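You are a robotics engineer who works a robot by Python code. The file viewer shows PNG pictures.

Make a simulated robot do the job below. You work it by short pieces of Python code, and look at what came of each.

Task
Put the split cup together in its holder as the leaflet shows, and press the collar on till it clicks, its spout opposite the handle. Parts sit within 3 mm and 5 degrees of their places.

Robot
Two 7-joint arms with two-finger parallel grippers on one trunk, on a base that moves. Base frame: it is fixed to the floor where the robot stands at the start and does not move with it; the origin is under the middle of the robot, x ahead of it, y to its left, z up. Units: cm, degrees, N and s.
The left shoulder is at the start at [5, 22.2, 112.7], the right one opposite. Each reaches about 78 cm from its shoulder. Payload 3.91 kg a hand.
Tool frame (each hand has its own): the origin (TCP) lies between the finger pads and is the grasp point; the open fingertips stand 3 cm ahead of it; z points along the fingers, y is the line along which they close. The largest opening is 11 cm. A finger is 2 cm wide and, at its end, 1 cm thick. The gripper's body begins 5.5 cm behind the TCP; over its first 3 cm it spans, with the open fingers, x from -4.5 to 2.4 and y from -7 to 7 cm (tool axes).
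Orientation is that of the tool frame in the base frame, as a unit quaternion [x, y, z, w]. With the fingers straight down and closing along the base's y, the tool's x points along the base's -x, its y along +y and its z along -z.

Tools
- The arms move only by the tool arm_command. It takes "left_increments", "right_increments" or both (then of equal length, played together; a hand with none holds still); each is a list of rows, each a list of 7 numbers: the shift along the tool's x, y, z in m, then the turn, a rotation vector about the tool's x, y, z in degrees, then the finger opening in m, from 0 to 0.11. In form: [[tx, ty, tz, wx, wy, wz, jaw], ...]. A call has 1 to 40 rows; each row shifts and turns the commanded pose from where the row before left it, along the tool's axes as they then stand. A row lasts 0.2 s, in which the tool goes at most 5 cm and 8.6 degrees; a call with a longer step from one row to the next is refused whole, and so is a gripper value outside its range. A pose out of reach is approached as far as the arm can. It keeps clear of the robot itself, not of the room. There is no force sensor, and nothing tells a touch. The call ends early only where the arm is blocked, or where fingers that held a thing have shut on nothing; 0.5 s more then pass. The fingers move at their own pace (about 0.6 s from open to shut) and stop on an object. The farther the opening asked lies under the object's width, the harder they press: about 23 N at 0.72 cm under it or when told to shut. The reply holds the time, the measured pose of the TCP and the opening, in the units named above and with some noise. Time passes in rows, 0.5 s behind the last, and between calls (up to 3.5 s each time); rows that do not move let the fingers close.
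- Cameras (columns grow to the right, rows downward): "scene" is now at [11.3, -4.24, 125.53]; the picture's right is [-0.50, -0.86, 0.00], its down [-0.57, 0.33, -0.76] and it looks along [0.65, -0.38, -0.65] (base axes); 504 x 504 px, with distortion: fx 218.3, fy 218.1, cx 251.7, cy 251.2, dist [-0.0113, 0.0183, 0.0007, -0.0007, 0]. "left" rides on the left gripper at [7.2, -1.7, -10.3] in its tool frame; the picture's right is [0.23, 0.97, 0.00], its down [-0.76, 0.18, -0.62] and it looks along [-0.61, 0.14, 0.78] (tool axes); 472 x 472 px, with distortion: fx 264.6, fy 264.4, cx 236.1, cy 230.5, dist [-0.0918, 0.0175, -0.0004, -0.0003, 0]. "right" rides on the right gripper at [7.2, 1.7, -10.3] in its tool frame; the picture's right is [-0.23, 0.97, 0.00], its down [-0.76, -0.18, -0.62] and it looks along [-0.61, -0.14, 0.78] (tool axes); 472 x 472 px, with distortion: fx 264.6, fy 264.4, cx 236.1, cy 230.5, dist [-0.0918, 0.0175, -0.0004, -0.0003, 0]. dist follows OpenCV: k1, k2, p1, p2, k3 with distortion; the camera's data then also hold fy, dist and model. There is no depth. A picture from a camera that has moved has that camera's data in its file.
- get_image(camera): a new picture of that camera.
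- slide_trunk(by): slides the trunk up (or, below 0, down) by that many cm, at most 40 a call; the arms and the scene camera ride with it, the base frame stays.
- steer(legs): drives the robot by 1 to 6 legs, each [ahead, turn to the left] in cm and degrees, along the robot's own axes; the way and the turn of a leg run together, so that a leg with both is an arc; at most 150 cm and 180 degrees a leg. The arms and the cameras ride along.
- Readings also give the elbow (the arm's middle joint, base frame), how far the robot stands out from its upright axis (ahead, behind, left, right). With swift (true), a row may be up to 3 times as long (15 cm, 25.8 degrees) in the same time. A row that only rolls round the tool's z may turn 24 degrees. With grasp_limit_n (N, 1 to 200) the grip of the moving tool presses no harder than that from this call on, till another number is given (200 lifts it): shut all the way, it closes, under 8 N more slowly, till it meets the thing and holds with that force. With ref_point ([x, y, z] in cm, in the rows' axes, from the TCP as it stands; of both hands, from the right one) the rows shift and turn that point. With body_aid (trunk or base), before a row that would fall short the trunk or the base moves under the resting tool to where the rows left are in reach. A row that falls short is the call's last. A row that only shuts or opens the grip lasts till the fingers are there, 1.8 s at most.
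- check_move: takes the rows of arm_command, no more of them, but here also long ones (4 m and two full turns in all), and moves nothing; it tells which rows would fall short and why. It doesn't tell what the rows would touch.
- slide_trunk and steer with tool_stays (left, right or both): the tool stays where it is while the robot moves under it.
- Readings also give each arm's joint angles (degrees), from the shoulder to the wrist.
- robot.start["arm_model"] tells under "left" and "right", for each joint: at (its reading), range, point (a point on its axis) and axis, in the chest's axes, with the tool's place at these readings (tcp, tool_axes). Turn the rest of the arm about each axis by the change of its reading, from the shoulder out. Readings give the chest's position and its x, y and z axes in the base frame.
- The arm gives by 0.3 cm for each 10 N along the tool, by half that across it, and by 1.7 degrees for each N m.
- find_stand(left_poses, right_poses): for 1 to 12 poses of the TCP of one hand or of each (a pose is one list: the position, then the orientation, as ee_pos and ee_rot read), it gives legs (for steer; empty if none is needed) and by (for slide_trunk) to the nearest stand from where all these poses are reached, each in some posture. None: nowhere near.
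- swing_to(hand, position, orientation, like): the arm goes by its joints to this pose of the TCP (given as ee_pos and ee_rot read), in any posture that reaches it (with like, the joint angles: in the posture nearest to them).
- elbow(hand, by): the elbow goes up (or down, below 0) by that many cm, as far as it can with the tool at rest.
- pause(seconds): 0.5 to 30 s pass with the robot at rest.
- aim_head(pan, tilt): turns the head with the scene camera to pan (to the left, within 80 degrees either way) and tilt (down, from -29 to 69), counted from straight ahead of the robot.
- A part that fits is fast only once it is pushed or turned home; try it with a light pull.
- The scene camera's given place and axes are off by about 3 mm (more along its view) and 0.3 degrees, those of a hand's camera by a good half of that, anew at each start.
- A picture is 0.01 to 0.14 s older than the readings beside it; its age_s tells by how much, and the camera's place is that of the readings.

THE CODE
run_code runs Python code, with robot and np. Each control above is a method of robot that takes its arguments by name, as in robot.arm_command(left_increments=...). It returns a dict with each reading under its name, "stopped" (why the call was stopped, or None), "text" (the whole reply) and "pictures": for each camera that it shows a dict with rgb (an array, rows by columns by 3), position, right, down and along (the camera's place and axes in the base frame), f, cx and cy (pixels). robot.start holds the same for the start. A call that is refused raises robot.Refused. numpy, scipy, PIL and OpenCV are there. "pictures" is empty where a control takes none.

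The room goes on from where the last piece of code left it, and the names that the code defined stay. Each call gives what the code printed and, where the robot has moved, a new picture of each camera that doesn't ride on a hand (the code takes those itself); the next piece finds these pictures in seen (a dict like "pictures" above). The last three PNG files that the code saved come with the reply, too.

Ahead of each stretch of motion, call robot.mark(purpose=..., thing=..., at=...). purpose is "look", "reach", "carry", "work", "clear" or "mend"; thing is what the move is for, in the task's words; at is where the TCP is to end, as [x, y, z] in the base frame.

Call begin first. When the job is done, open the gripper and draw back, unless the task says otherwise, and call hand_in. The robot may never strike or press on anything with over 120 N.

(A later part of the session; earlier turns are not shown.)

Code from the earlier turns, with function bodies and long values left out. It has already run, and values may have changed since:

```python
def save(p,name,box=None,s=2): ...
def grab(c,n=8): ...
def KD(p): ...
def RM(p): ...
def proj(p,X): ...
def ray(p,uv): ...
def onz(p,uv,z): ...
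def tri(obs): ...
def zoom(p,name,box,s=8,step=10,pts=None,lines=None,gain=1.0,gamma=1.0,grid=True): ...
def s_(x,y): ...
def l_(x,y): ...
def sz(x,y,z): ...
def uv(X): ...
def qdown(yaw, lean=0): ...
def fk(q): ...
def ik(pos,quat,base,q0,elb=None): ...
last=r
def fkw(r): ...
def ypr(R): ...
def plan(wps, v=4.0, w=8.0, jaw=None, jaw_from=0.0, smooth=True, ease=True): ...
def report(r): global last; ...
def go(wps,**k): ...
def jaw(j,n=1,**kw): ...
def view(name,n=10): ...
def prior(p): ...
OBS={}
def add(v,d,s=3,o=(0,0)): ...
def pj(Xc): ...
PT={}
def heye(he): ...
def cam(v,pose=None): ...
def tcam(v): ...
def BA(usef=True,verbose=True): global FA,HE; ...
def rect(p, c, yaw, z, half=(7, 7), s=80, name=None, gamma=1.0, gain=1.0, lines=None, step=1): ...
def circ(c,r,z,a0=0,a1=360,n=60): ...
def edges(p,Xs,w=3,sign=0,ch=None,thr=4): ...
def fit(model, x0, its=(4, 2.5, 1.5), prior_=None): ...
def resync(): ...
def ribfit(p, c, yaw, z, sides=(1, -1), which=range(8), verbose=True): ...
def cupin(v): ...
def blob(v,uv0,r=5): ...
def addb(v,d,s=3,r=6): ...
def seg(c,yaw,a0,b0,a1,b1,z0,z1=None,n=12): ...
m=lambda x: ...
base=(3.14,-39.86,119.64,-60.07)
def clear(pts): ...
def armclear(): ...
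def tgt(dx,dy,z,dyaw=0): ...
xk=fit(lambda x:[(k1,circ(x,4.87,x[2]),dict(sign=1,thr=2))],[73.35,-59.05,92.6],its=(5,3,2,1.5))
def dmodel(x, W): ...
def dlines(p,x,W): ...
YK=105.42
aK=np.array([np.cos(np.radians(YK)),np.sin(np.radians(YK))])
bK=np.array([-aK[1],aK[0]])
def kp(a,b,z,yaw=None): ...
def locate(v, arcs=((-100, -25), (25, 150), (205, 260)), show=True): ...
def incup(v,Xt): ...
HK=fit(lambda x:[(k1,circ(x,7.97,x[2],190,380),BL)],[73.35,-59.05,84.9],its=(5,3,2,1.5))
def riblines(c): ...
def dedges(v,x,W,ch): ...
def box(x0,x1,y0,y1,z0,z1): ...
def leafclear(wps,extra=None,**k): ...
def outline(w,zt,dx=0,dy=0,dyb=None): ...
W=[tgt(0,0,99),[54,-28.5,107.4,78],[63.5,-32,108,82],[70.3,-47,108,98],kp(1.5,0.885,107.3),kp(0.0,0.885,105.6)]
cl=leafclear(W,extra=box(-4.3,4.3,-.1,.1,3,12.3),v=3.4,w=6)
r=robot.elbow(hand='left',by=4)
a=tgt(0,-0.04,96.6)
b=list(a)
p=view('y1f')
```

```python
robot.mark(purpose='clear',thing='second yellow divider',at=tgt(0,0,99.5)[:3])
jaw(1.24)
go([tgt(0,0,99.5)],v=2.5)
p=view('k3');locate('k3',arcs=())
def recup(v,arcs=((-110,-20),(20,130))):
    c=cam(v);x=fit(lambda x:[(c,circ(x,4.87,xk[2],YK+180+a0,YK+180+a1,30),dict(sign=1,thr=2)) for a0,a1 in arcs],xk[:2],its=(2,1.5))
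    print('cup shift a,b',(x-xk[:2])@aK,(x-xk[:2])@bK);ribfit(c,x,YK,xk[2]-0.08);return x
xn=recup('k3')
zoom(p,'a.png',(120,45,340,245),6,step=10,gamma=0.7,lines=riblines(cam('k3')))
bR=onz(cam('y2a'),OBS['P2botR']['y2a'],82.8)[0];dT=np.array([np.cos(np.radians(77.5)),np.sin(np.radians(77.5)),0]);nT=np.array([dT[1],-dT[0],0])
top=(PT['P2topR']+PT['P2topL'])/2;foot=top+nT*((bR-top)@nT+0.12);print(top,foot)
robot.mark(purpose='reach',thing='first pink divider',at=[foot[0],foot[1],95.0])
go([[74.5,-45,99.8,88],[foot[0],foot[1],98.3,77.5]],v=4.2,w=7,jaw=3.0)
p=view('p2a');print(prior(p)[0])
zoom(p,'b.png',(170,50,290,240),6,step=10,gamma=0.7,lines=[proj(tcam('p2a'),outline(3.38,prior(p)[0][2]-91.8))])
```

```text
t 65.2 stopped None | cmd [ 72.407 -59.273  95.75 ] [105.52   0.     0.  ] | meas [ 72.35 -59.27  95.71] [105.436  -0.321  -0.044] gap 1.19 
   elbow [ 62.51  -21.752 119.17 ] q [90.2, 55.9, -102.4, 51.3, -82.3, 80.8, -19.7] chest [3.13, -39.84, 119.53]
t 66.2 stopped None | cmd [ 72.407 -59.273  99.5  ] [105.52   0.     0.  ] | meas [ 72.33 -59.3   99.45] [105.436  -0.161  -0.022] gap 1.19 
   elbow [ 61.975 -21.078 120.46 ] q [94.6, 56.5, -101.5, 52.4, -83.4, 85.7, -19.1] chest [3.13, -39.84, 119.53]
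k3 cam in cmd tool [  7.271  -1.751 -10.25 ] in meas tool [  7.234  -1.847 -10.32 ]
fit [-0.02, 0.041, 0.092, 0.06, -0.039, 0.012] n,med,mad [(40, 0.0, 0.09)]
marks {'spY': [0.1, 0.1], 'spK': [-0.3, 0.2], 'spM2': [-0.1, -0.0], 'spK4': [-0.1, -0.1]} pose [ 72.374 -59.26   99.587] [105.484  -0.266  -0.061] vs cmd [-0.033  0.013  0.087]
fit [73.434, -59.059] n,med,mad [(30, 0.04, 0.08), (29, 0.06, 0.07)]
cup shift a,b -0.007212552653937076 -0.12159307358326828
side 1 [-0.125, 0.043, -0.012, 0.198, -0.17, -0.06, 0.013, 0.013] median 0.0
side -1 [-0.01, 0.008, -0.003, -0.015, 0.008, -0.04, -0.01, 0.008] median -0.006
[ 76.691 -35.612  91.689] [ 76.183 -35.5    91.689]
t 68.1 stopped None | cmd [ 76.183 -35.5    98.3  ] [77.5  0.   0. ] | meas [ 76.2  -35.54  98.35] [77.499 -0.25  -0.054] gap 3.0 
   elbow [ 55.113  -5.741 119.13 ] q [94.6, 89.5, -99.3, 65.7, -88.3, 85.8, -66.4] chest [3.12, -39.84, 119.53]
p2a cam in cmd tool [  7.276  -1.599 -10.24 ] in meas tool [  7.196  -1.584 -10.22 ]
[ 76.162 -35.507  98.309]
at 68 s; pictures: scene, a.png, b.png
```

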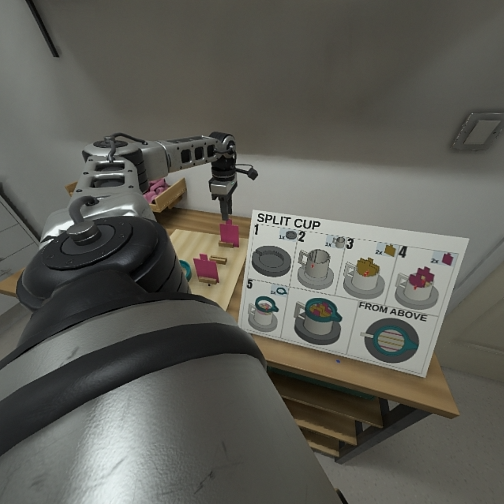

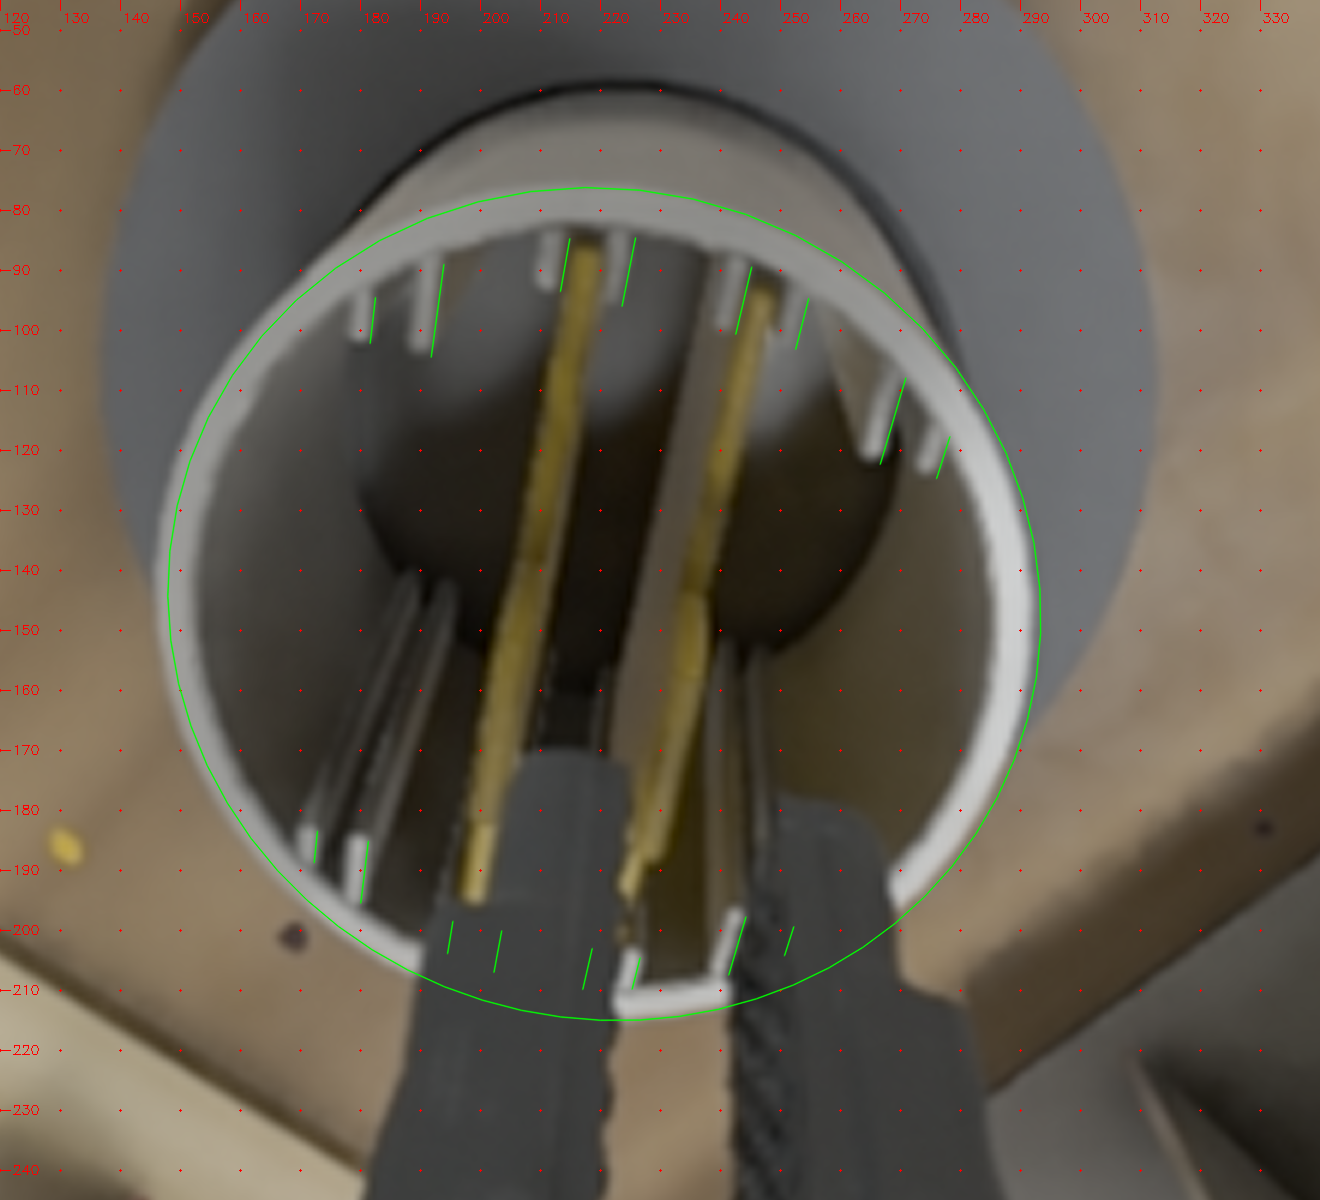

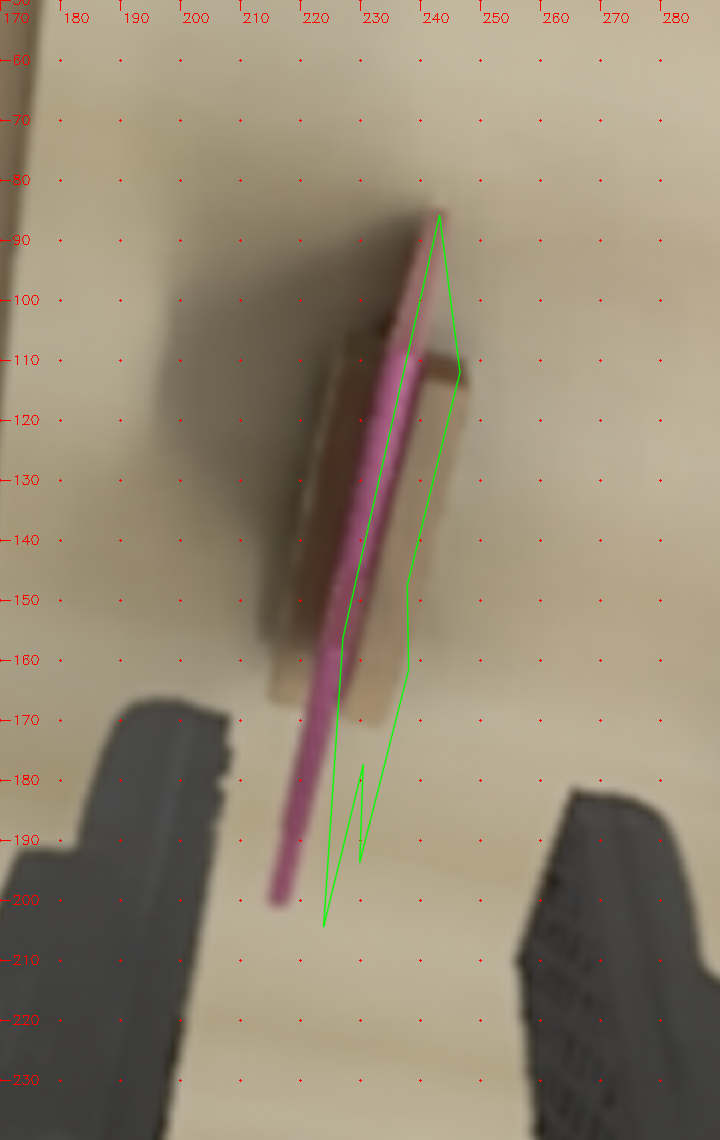

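```python
xk=np.r_[xn,xk[2]]
q=onz(tcam('p2a'),[[237.2,108],[216.3,201.2]],6.52);print(q,onz(tcam('p2a'),[[242.7,84.8]],15.52))
go([tgt(q[:,0].mean(),-0.08,95.0)],v=1.8)
jaw(0,n=2)
p=view('p2b');assert 0.12<last['left_finger_gap']<0.35
robot.mark(purpose='carry',thing='first pink divider',at=kp(0,-2.66,95.8)[:3])
W=[tgt(0,0,98.5),[75.6,-41,104.5,86],[74.6,-50,107.6,100],kp(1.5,-2.66,107.2),kp(0.0,-2.66,105.6)]
go(W,v=3.2,w=6)
p=view('p2d');locate('p2d')
print(incup('p2d',[[3.37,0,12.25],[0,0,12.25],[-3.37,0,12.25],[0,0,3.25]]),armclear())
dedges('p2d',[0,0,3.25,0,0,0,0.24],6.74,[1,-1,0])
zoom(p,'a.png',(180,60,330,210),8,step=10,gamma=0.7)
zoom(p,'b.png',(180,60,330,210),8,step=10,gamma=0.7,lines=riblines(cam('p2d'))+dlines(tcam('p2d'),[0,0,3.25,0,0,0,0.24],6.74))
```

```text
[[ 3.47  -0.598  6.52 ]
 [-3.24  -0.597  6.52 ]] [[ 3.447 -0.059 15.52 ]]
t 69.1 stopped None | cmd [ 76.237 -35.63   95.   ] [77.5  0.   0. ] | meas [ 76.18 -35.73  95.06] [77.498 -0.322  0.035] gap 3.0 
   elbow [ 55.959  -6.413 119.19 ] q [90.2, 88.2, -101.9, 64.5, -85.2, 79.7, -66.6] chest [3.13, -39.84, 119.53]
t 69.8 stopped None | cmd [ 76.237 -35.63   95.   ] [77.5  0.   0. ] | meas [ 76.3  -35.72  95.11] [77.409 -0.233  0.107] gap 0.18 
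   elbow [ 55.813  -6.639 119.15 ] q [90.2, 88.0, -101.9, 64.1, -85.1, 79.7, -66.9] chest [3.12, -39.85, 119.53]
p2b cam in cmd tool [  7.337  -1.651 -10.27 ] in meas tool [  7.219  -1.562 -10.192]
t 72.7 stopped None | cmd [ 75.998 -58.352 105.6  ] [105.42   0.     0.  ] | meas [ 75.99 -58.44 105.56] [105.436  -0.39   -0.135] gap 0.18 
   elbow [ 62.243 -25.119 122.29 ] q [97.5, 49.7, -94.9, 33.0, -88.3, 94.7, -31.3] chest [3.16, -39.9, 119.8]
p2d cam in cmd tool [  7.376  -1.702 -10.15 ] in meas tool [  7.224  -1.755 -10.235]
fit [-0.079, 0.092, -0.048, 0.013, -0.028, -0.025] n,med,mad [(30, 0.0, 0.1), (22, 0.04, 0.1), (30, -0.0, 0.01), (40, 0.0, 0.1)]
marks {'spY': [-0.2, 0.1], 'spK': [-0.1, -0.0], 'spM2': [0.1, -0.0], 'spK4': [-0.0, 0.1]} pose [ 75.959 -58.343 105.527] [105.42   -0.365  -0.157] vs cmd [-0.039  0.009 -0.073]
[[-3.273 -2.659  0.564]
 [ 0.097 -2.659  0.585]
 [ 3.467 -2.659  0.607]
 [ 0.04  -2.634  9.585]] [14.879 14.424 15.538]
bot- [0.01, -0.05, -0.04, -0.04, -0.04, -0.02, -0.01, -0.03, -0.03, -0.06, -0.06, -0.05, -0.05, -0.04, -0.02, -0.02]
side+ [-0.03, -0.02, 0.02, 0.03, 0.04, 0.04, 0.03, 0.02, 0.03, 0.02, 0.0, 0.01, 0.0, -0.01, 0.0, -0.01]
top+ [0.0, 0.01, 0.01, 0.01, 0.0, -0.02, -0.02, -0.02, -0.01, -0.01, -0.02, -0.01, -0.01, -0.04, -0.03, -0.04]
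at 73 s; pictures: scene, a.png, b.png
```

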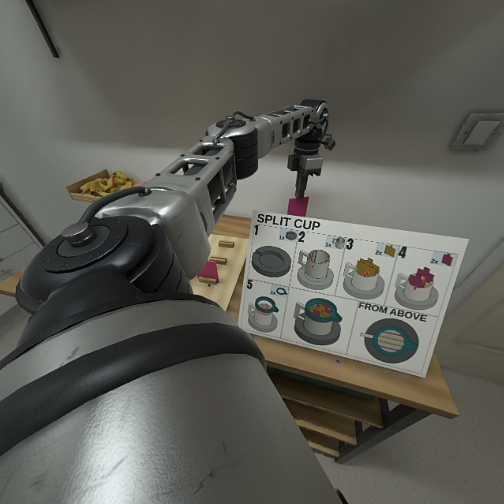

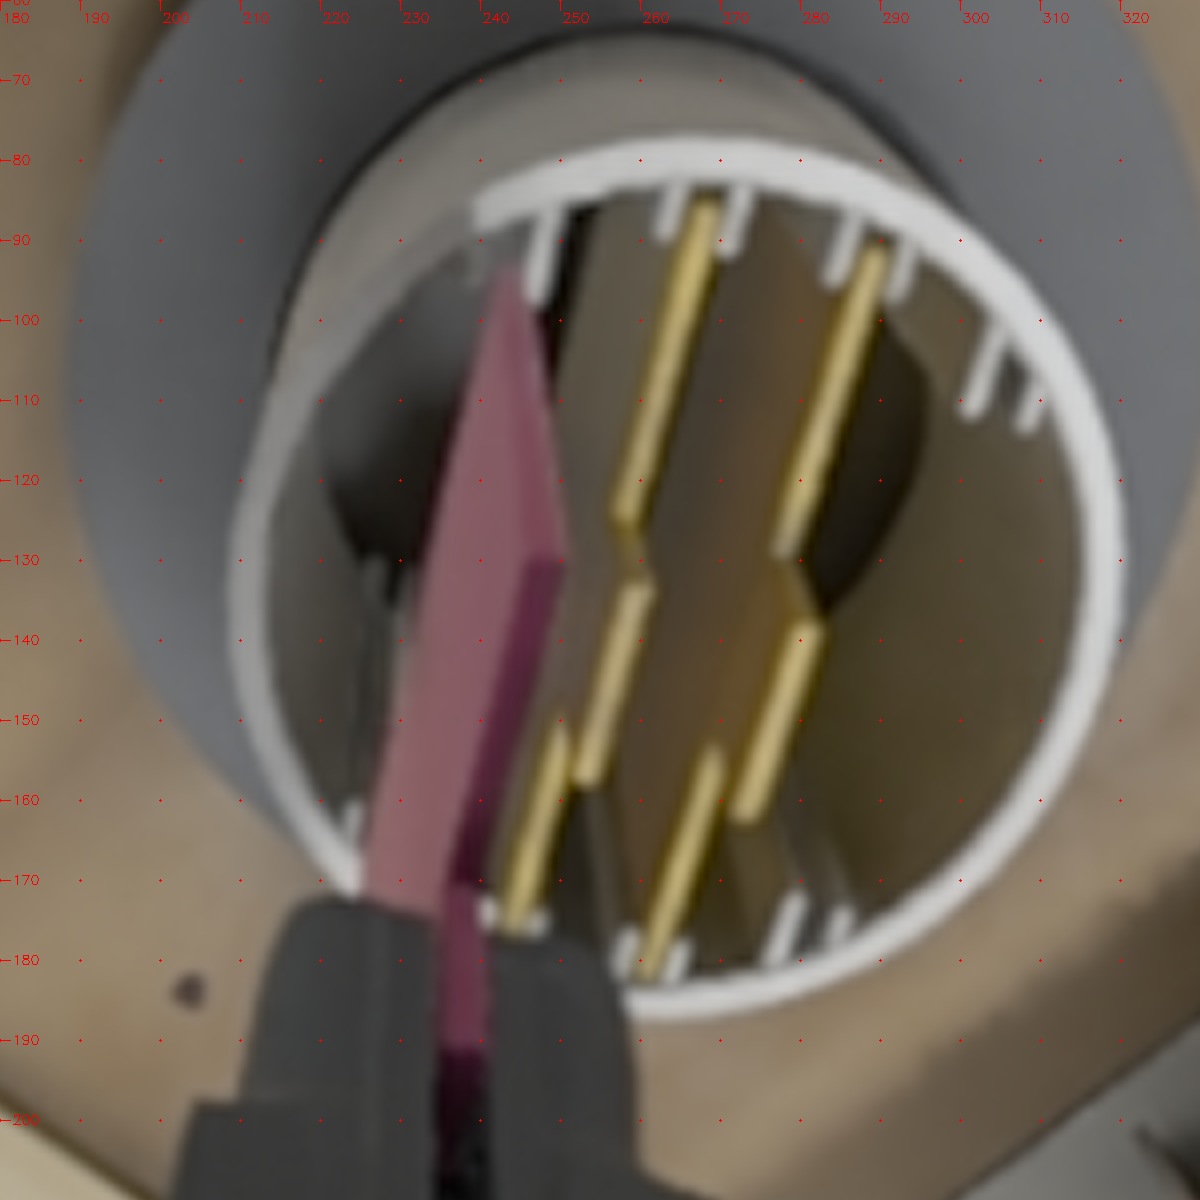

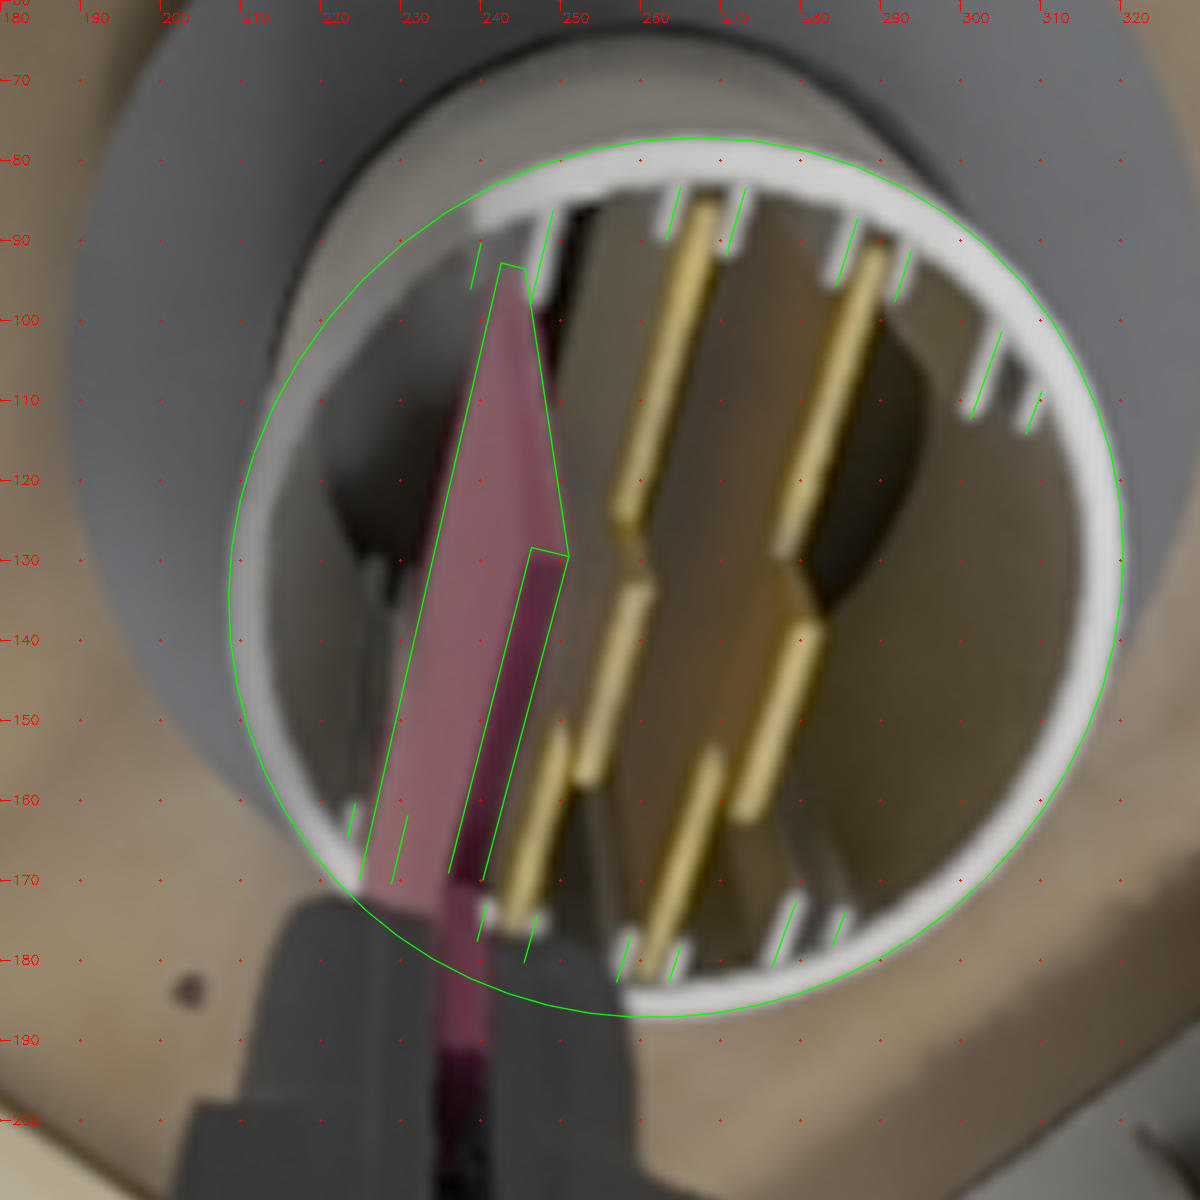

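```python
a=tgt(0.09,0.02,105.25);b=list(a);b[2]=103.8
go([a,b],v=0.5)
p=view('p2e');locate('p2e');q=incup('p2e',[[3.37,0,12.25],[-3.37,0,12.25],[0,0,3.25]]);print(q)
dedges('p2e',[0,0,3.25,0,0,0,0.24],6.74,[1,-1,0])
zoom(p,'a.png',(180,60,330,210),8,step=10,gamma=0.7,lines=dlines(tcam('p2e'),[0,0,3.25,0,0,0,0.24],6.74)[3:])
```

```text
t 74.0 stopped None | cmd [ 76.003 -58.444 103.8  ] [105.42   0.     0.  ] | meas [ 76.06 -58.56 103.79] [105.436  -0.39   -0.135] gap 0.18 
   elbow [ 62.446 -24.836 121.44 ] q [95.3, 49.8, -94.7, 33.4, -87.9, 92.8, -31.0] chest [3.16, -39.9, 119.8]
p2e cam in cmd tool [  7.405  -1.741 -10.24 ] in meas tool [  7.209  -1.739 -10.295]
fit [-0.075, 0.098, -0.03, 0.008, -0.021, 0.04] n,med,mad [(30, 0.0, 0.1), (22, -0.0, 0.1), (30, 0.0, 0.1), (40, -0.0, 0.1)]
marks {'spY': [-0.1, 0.2], 'spK': [-0.0, -0.1], 'spM2': [0.1, -0.1], 'spK4': [0.0, -0.0]} pose [ 75.99  -58.464 103.795] [105.489  -0.422  -0.13 ] vs cmd [-0.012 -0.02  -0.005]
[[-3.386 -2.655 -1.172]
 [ 3.354 -2.646 -1.123]
 [-0.082 -2.63   7.852]]
bot- [-0.05, -0.04, -0.04, -0.04, -0.04, -0.02, -0.0, -0.03, -0.06, -0.05, -0.06, -0.06, -0.06, -0.03, -0.02, 0.03]
side+ [0.02, 0.01, -0.01, -0.02, -0.02, -0.02, 0.01, 0.02, 0.01, 0.01, 0.01, 0.0, -0.01, -0.01, -0.01, -0.01]
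top+ [0.02, 0.01, 0.02, 0.01, -0.01, -0.01, -0.02, -0.02, -0.02, -0.01, 0.0, -0.01, -0.02, -0.04, -0.01, -0.01]
at 74 s; pictures: scene, a.png
```

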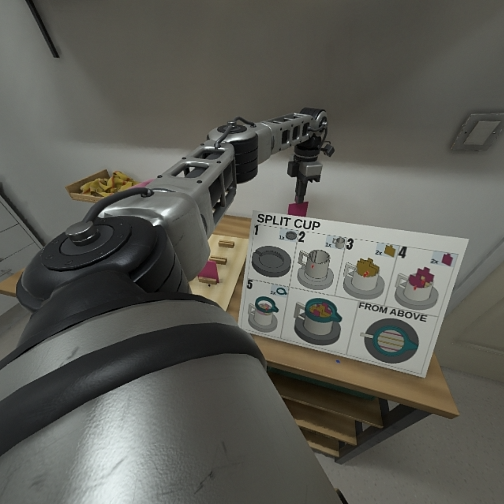

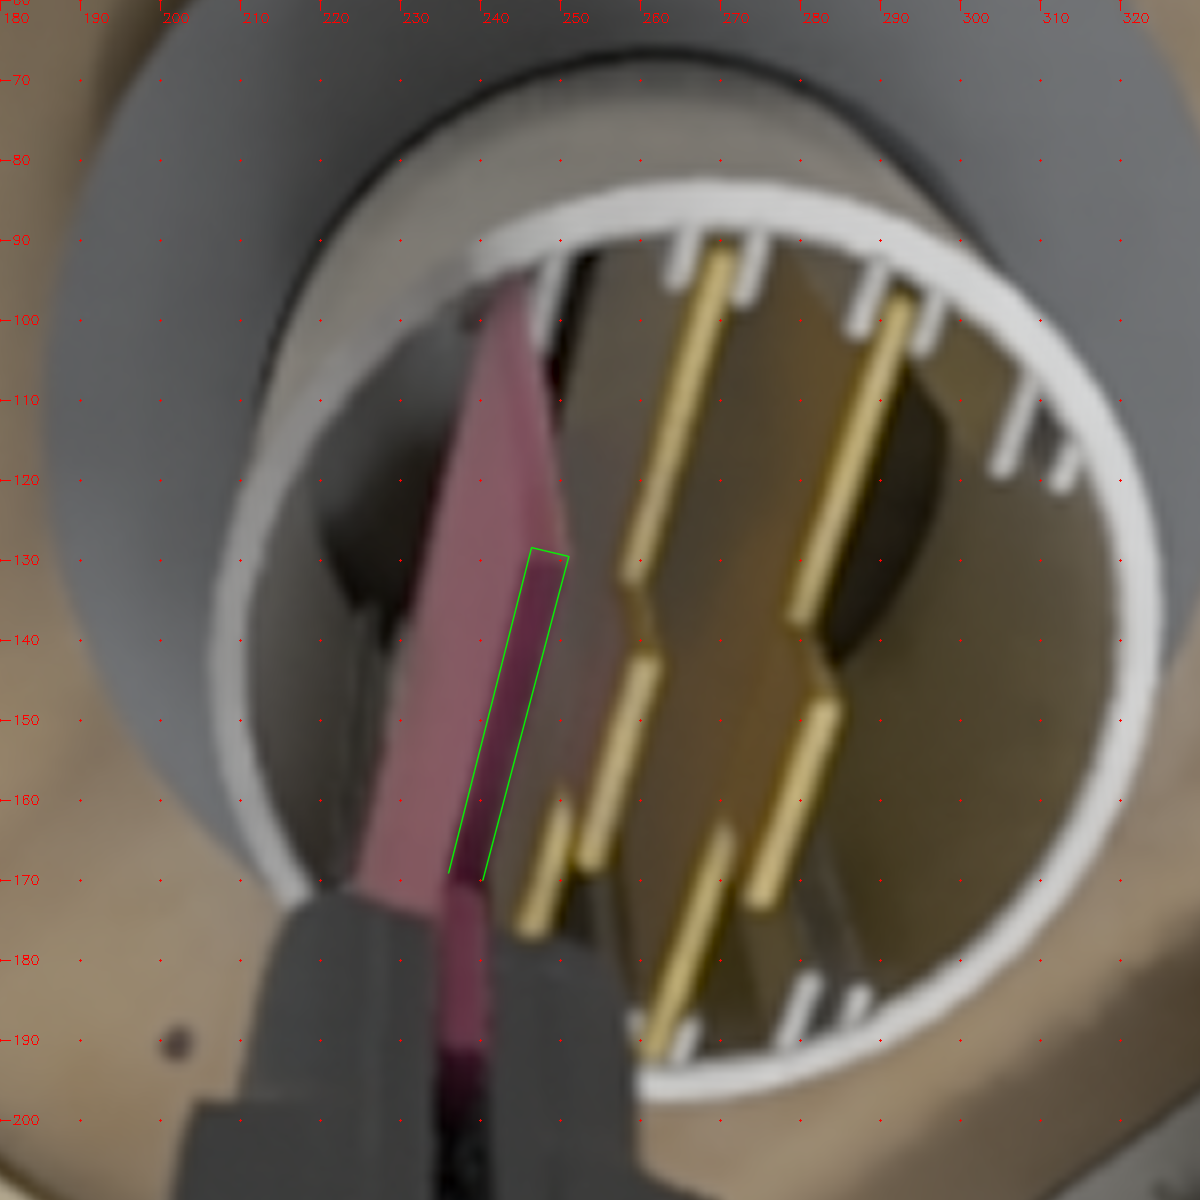

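```python
a=tgt(-0.03,0.0,96.6);b=list(a);b[2]=95.8
go([a,b],v=1.4)
p=view('p2f');locate('p2f',arcs=((-90,-25),(25,110)));q=incup('p2f',[[3.37,0,12.25],[-3.37,0,12.25],[0,0,3.25]]);print(q,armclear())
zoom(p,'a.png',(160,65,380,265),6,step=10,gamma=0.7,lines=dlines(tcam('p2f'),[0,0,3.25,0,0,0,0.24],6.74)[3:])
assert q[2,2]<0.0
robot.mark(purpose='clear',thing='first pink divider',at=tgt(0,0,99.5)[:3])
jaw(1.24)
go([tgt(0,0,99.5)],v=2.5)
p=view('k4');locate('k4',arcs=());xn=recup('k4')
zoom(p,'b.png',(160,55,380,255),6,step=10,gamma=0.7,lines=riblines(cam('k4')))
W=[[72.5,-44,100,92],[65,-32,99.8,80],[58.94,-30.18,98.3,77.5]]
cl=leafclear(W,v=4.2,w=7);print(cl);assert min(cl)>3
robot.mark(purpose='reach',thing='second pink divider',at=[58.94,-30.18,95.0])
go(W,v=4.2,w=7,jaw=3.0)
p=view('p1a');print(prior(p)[0])
zoom(p,'c.png',(170,50,290,240),6,step=10,gamma=0.7,lines=[proj(tcam('p1a'),outline(3.37,prior(p)[0][2]-91.8))])
```

```text
t 75.8 stopped None | cmd [ 75.995 -58.415  95.8  ] [105.42   0.     0.  ] | meas [ 75.95 -58.53  95.81] [105.436  -0.39   -0.135] gap 0.18 
   elbow [ 62.635 -24.92  117.84 ] q [85.4, 49.7, -93.7, 33.2, -85.9, 83.8, -31.0] chest [3.16, -39.89, 119.8]
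p2f cam in cmd tool [  7.317  -1.649 -10.41 ] in meas tool [  7.147  -1.745 -10.445]
fit [0.029, 0.09, -0.074, -0.075, 0.377, 0.026] n,med,mad [(30, 0.1, 0.11), (15, -0.08, 0.17), (40, -0.01, 0.2)]
marks {'spY': [-0.2, 0.5], 'spK': [-0.3, 0.2], 'spM2': [-0.7, -0.3], 'spK4': [-0.4, -0.5]} pose [ 76.008 -58.405  95.822] [105.484  -0.394   0.255] vs cmd [0.013 0.011 0.022]
[[-3.339 -2.605 -9.143]
 [ 3.401 -2.597 -9.097]
 [-0.031 -2.641 -0.121]] [10.852  9.251  9.976]
t 76.4 stopped None | cmd [ 75.995 -58.415  95.8  ] [105.42   0.     0.  ] | meas [ 75.94 -58.53  95.81] [105.527  -0.23   -0.113] gap 1.19 
   elbow [ 62.635 -24.92  117.84 ] q [85.4, 49.7, -93.7, 33.2, -85.9, 83.8, -31.0] chest [3.16, -39.9, 119.8]
t 77.3 stopped None | cmd [ 75.995 -58.415  99.5  ] [105.42   0.     0.  ] | meas [ 76.02 -58.43  99.7 ] [105.527  -0.23   -0.113] gap 1.19 
   elbow [ 62.602 -24.379 119.66 ] q [90.0, 50.7, -93.7, 34.9, -87.2, 88.1, -30.2] chest [3.15, -39.89, 119.8]
k4 cam in cmd tool [  7.41   -1.686 -10.32 ] in meas tool [  7.351  -1.672 -10.146]
fit [-0.102, 0.044, -0.05, 0.046, -0.04, -0.016] n,med,mad [(40, -0.01, 0.15)]
marks {'spY': [-0.0, 0.2], 'spM2': [-0.1, 0.1], 'spK4': [-0.0, -0.0]} pose [ 75.916 -58.44   99.613] [105.529  -0.345  -0.172] vs cmd [-0.079 -0.024  0.113]
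fit [73.38, -58.96] n,med,mad [(7, 0.04, 0.41)]
cup shift a,b 0.110524203753282 0.02559713503122023
side 1 [0.208, -0.17, 0.182, 0.178, -0.152, 0.04, 0.192, -0.01] median 0.109
side -1 [0.19, -0.085, 0.192, 0.198, -0.1, 0.2, 0.212, 0.19] median 0.191
[12.2, 10.5, 8.7, 7.8, 6.4, 6.0, 8.0, 5.3, 3.7, 3.5]
t 79.7 stopped None | cmd [ 58.94 -30.18  98.3 ] [77.5  0.   0. ] | meas [ 58.78 -30.16  98.46] [77.409 -0.161  0.018] gap 2.99 
   elbow [ 41.412   3.345 118.14 ] q [95.6, 122.0, -97.3, 116.6, -93.8, 89.2, -47.7] chest [3.15, -39.89, 119.81]
p1a cam in cmd tool [  7.215  -1.692 -10.37 ] in meas tool [  7.168  -1.86  -10.231]
[ 58.867 -30.199  98.473]
at 80 s; pictures: scene, a.png, b.png, c.png
```

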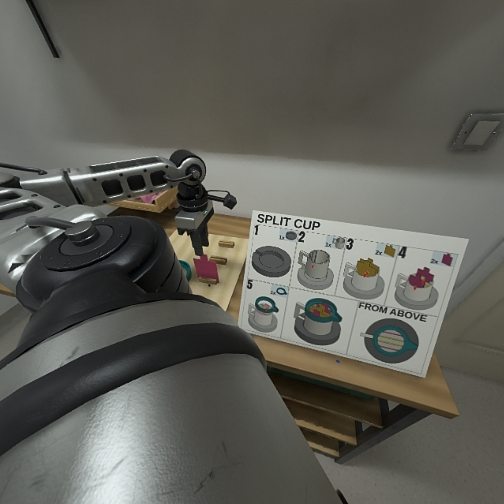

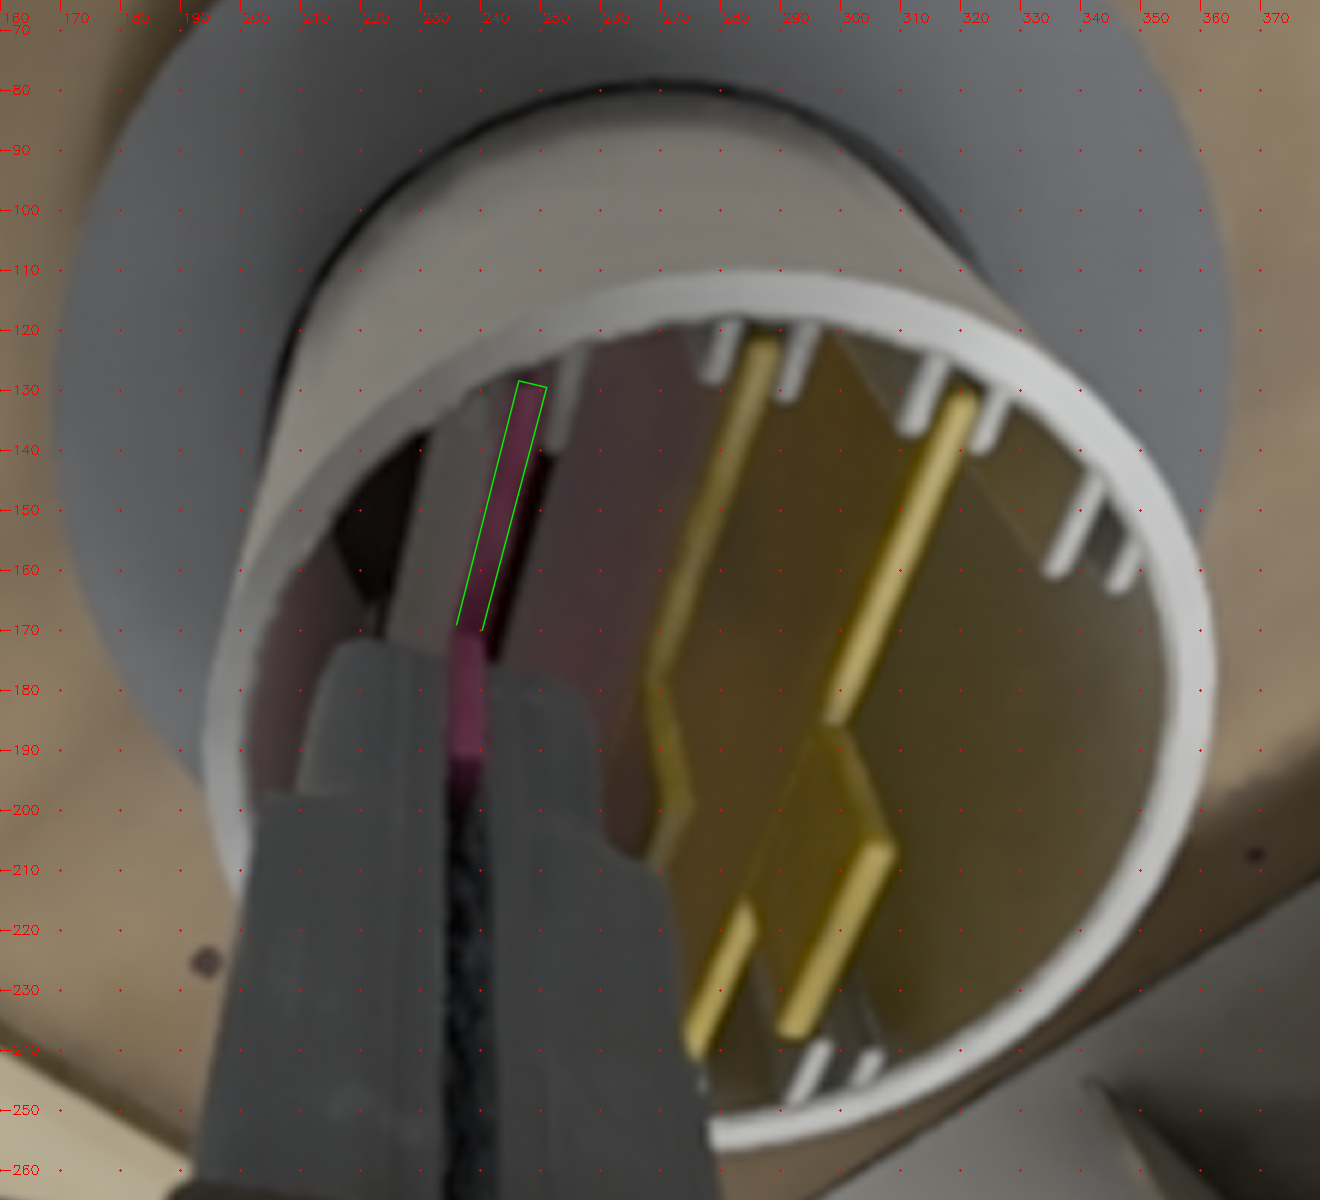

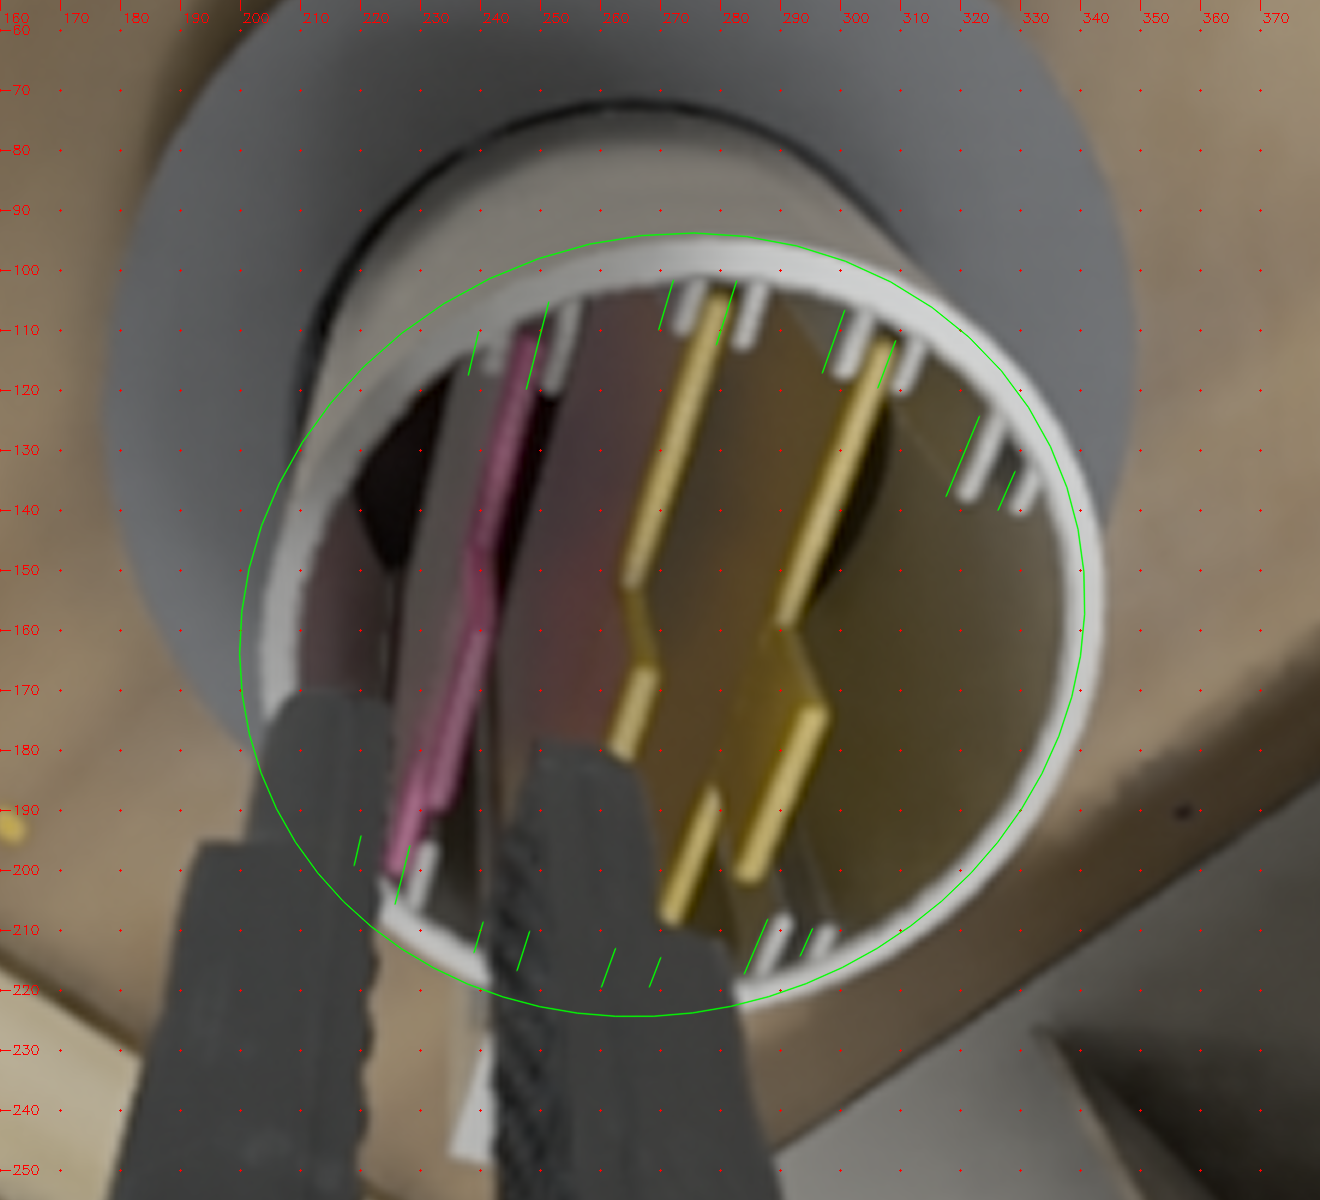

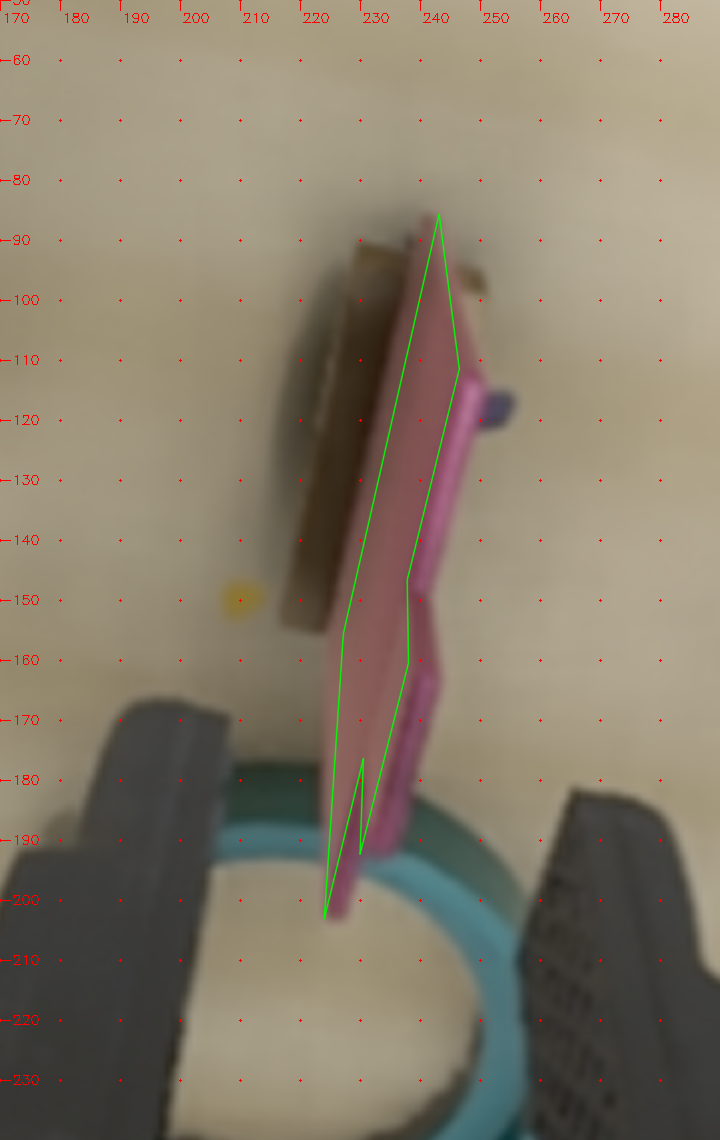

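```python
xk=np.r_[xk[:2]+0.24*bK,xk[2]];xn=recup('k4',arcs=((-90,-20),(20,150)));xk=np.r_[xn,xk[2]]
c=cam('k4');fit(lambda x:[(c,circ(x,4.87,x[2],YK+90,YK+340,80),dict(sign=1,thr=2))],xk,its=(2,1.5));print(HK)
go([tgt(-0.01,-0.05,95.33)],v=1.8)
jaw(0,n=2)
p=view('p1b');assert 0.12<last['left_finger_gap']<0.35
ZT=prior(p)[0][2]-91.8;print('top under TCP',ZT)
robot.mark(purpose='carry',thing='second pink divider',at=kp(0,2.66,92.57+ZT)[:3])
W=[tgt(0,0,99),[64.5,-33,105,82],[69.5,-47,108.2,98],kp(1.5,2.66,107.6),kp(0.0,2.66,102.35+ZT)]
cl=leafclear(W,extra=box(-4.3,4.3,-.1,.1,3,12.7),v=3.4,w=6);print(cl);assert min(cl)>2.8
go(W,v=3.4,w=6)
p=view('p1d');locate('p1d')
print(incup('p1d',[[3.37,0,ZT+9],[0,0,ZT+9],[-3.37,0,ZT+9],[0,0,ZT]]),armclear())
dedges('p1d',[0,0,ZT,0,0,0,0.24],6.74,[1,-1,0])
zoom(p,'a.png',(130,50,280,200),8,step=10,gamma=0.7)
zoom(p,'b.png',(130,50,280,200),8,step=10,gamma=0.7,lines=riblines(cam('p1d'))+dlines(tcam('p1d'),[0,0,ZT,0,0,0,0.24],6.74))
```

```text
fit [73.203, -59.134] n,med,mad [(30, 0.0, 0.1), (15, -0.1, 0.1)]
cup shift a,b -0.011017925584399188 0.002631062824176544
side 1 [0.178, 0.057, -0.012, -0.02, 0.198, -0.16, -0.003, 0.225] median 0.027
side -1 [-0.012, 0.013, -0.005, -0.008, 0.01, -0.005, 0.01, -0.01] median -0.005
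fit [73.196, -59.132, 92.681] n,med,mad [(60, 0.0, 0.1)]
[ 73.331 -59.103  84.915]
t 80.7 stopped None | cmd [ 58.991 -30.181  95.33 ] [77.5  0.   0. ] | meas [ 59.07 -30.15  95.45] [77.498 -0.126  0.34 ] gap 2.99 
   elbow [ 41.485   2.961 117.78 ] q [95.4, 121.3, -102.7, 115.4, -95.9, 84.1, -47.8] chest [3.1, -39.91, 119.51]
t 81.5 stopped None | cmd [ 58.991 -30.181  95.33 ] [77.5  0.   0. ] | meas [ 58.93 -30.15  95.58] [77.498 -0.143  0.179] gap 0.21 
   elbow [ 41.485   2.961 117.78 ] q [95.3, 121.5, -102.7, 115.6, -96.0, 84.1, -47.7] chest [3.1, -39.91, 119.51]
p1b cam in cmd tool [  7.303  -1.659 -10.44 ] in meas tool [  7.295  -1.694 -10.214]
top under TCP 3.721728372317557
[3.5, 3.7, 4.8, 6.9, 8.0, 6.0, 5.6, 6.4, 6.7, 7.0, 7.6, 8.2, 8.8, 8.8]
t 84.8 stopped None | cmd [ 70.639 -59.842 106.072] [105.42   0.     0.  ] | meas [ 70.57 -59.85 106.17] [105.435  -0.343   0.117] gap 0.21 
   elbow [ 62.321 -20.673 121.08 ] q [95.1, 57.2, -86.6, 56.8, -91.9, 98.3, -14.9] chest [3.1, -39.9, 119.52]
p1d cam in cmd tool [  7.416  -1.732 -10.328] in meas tool [  7.365  -1.777 -10.278]
fit [-0.002, 0.061, -0.041, 0.003, 0.055, 0.027] n,med,mad [(30, -0.0, 0.1), (30, 0.01, 0.01), (20, 0.05, 0.1), (40, 0.0, 0.1)]
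marks {'spY': [-0.0, 0.4], 'spK': [0.1, 0.0], 'spM2': [-0.1, 0.1], 'spK4': [0.1, -0.0]} pose [ 70.603 -59.9   106.109] [105.512  -0.377   0.141] vs cmd [-0.035 -0.058  0.038]
[[-3.333  2.735  0.674]
 [ 0.037  2.741  0.696]
 [ 3.407  2.746  0.718]
 [-0.022  2.718  9.695]] [14.996 13.959 14.51 ]
bot- [-0.0, -0.03, -0.05, -0.04, -0.02, -0.03, -0.02, 0.02, -0.03, -0.05, -0.03, -0.06, -0.05, -0.03, -0.02, -0.05]
side+ [-0.03, -0.02, 0.03, 0.04, 0.04, 0.03, 0.03, 0.03, 0.03, 0.01, 0.01, 0.01, 0.01, 0.01, 0.01, 0.02]
top+ [0.02, 0.01, 0.0, 0.0, 0.01, 0.02, 0.02, 0.01, 0.0, 0.0, -0.03, -0.04, -0.03, -0.03, -0.03, -0.04]
at 85 s; pictures: scene, a.png, b.png
```

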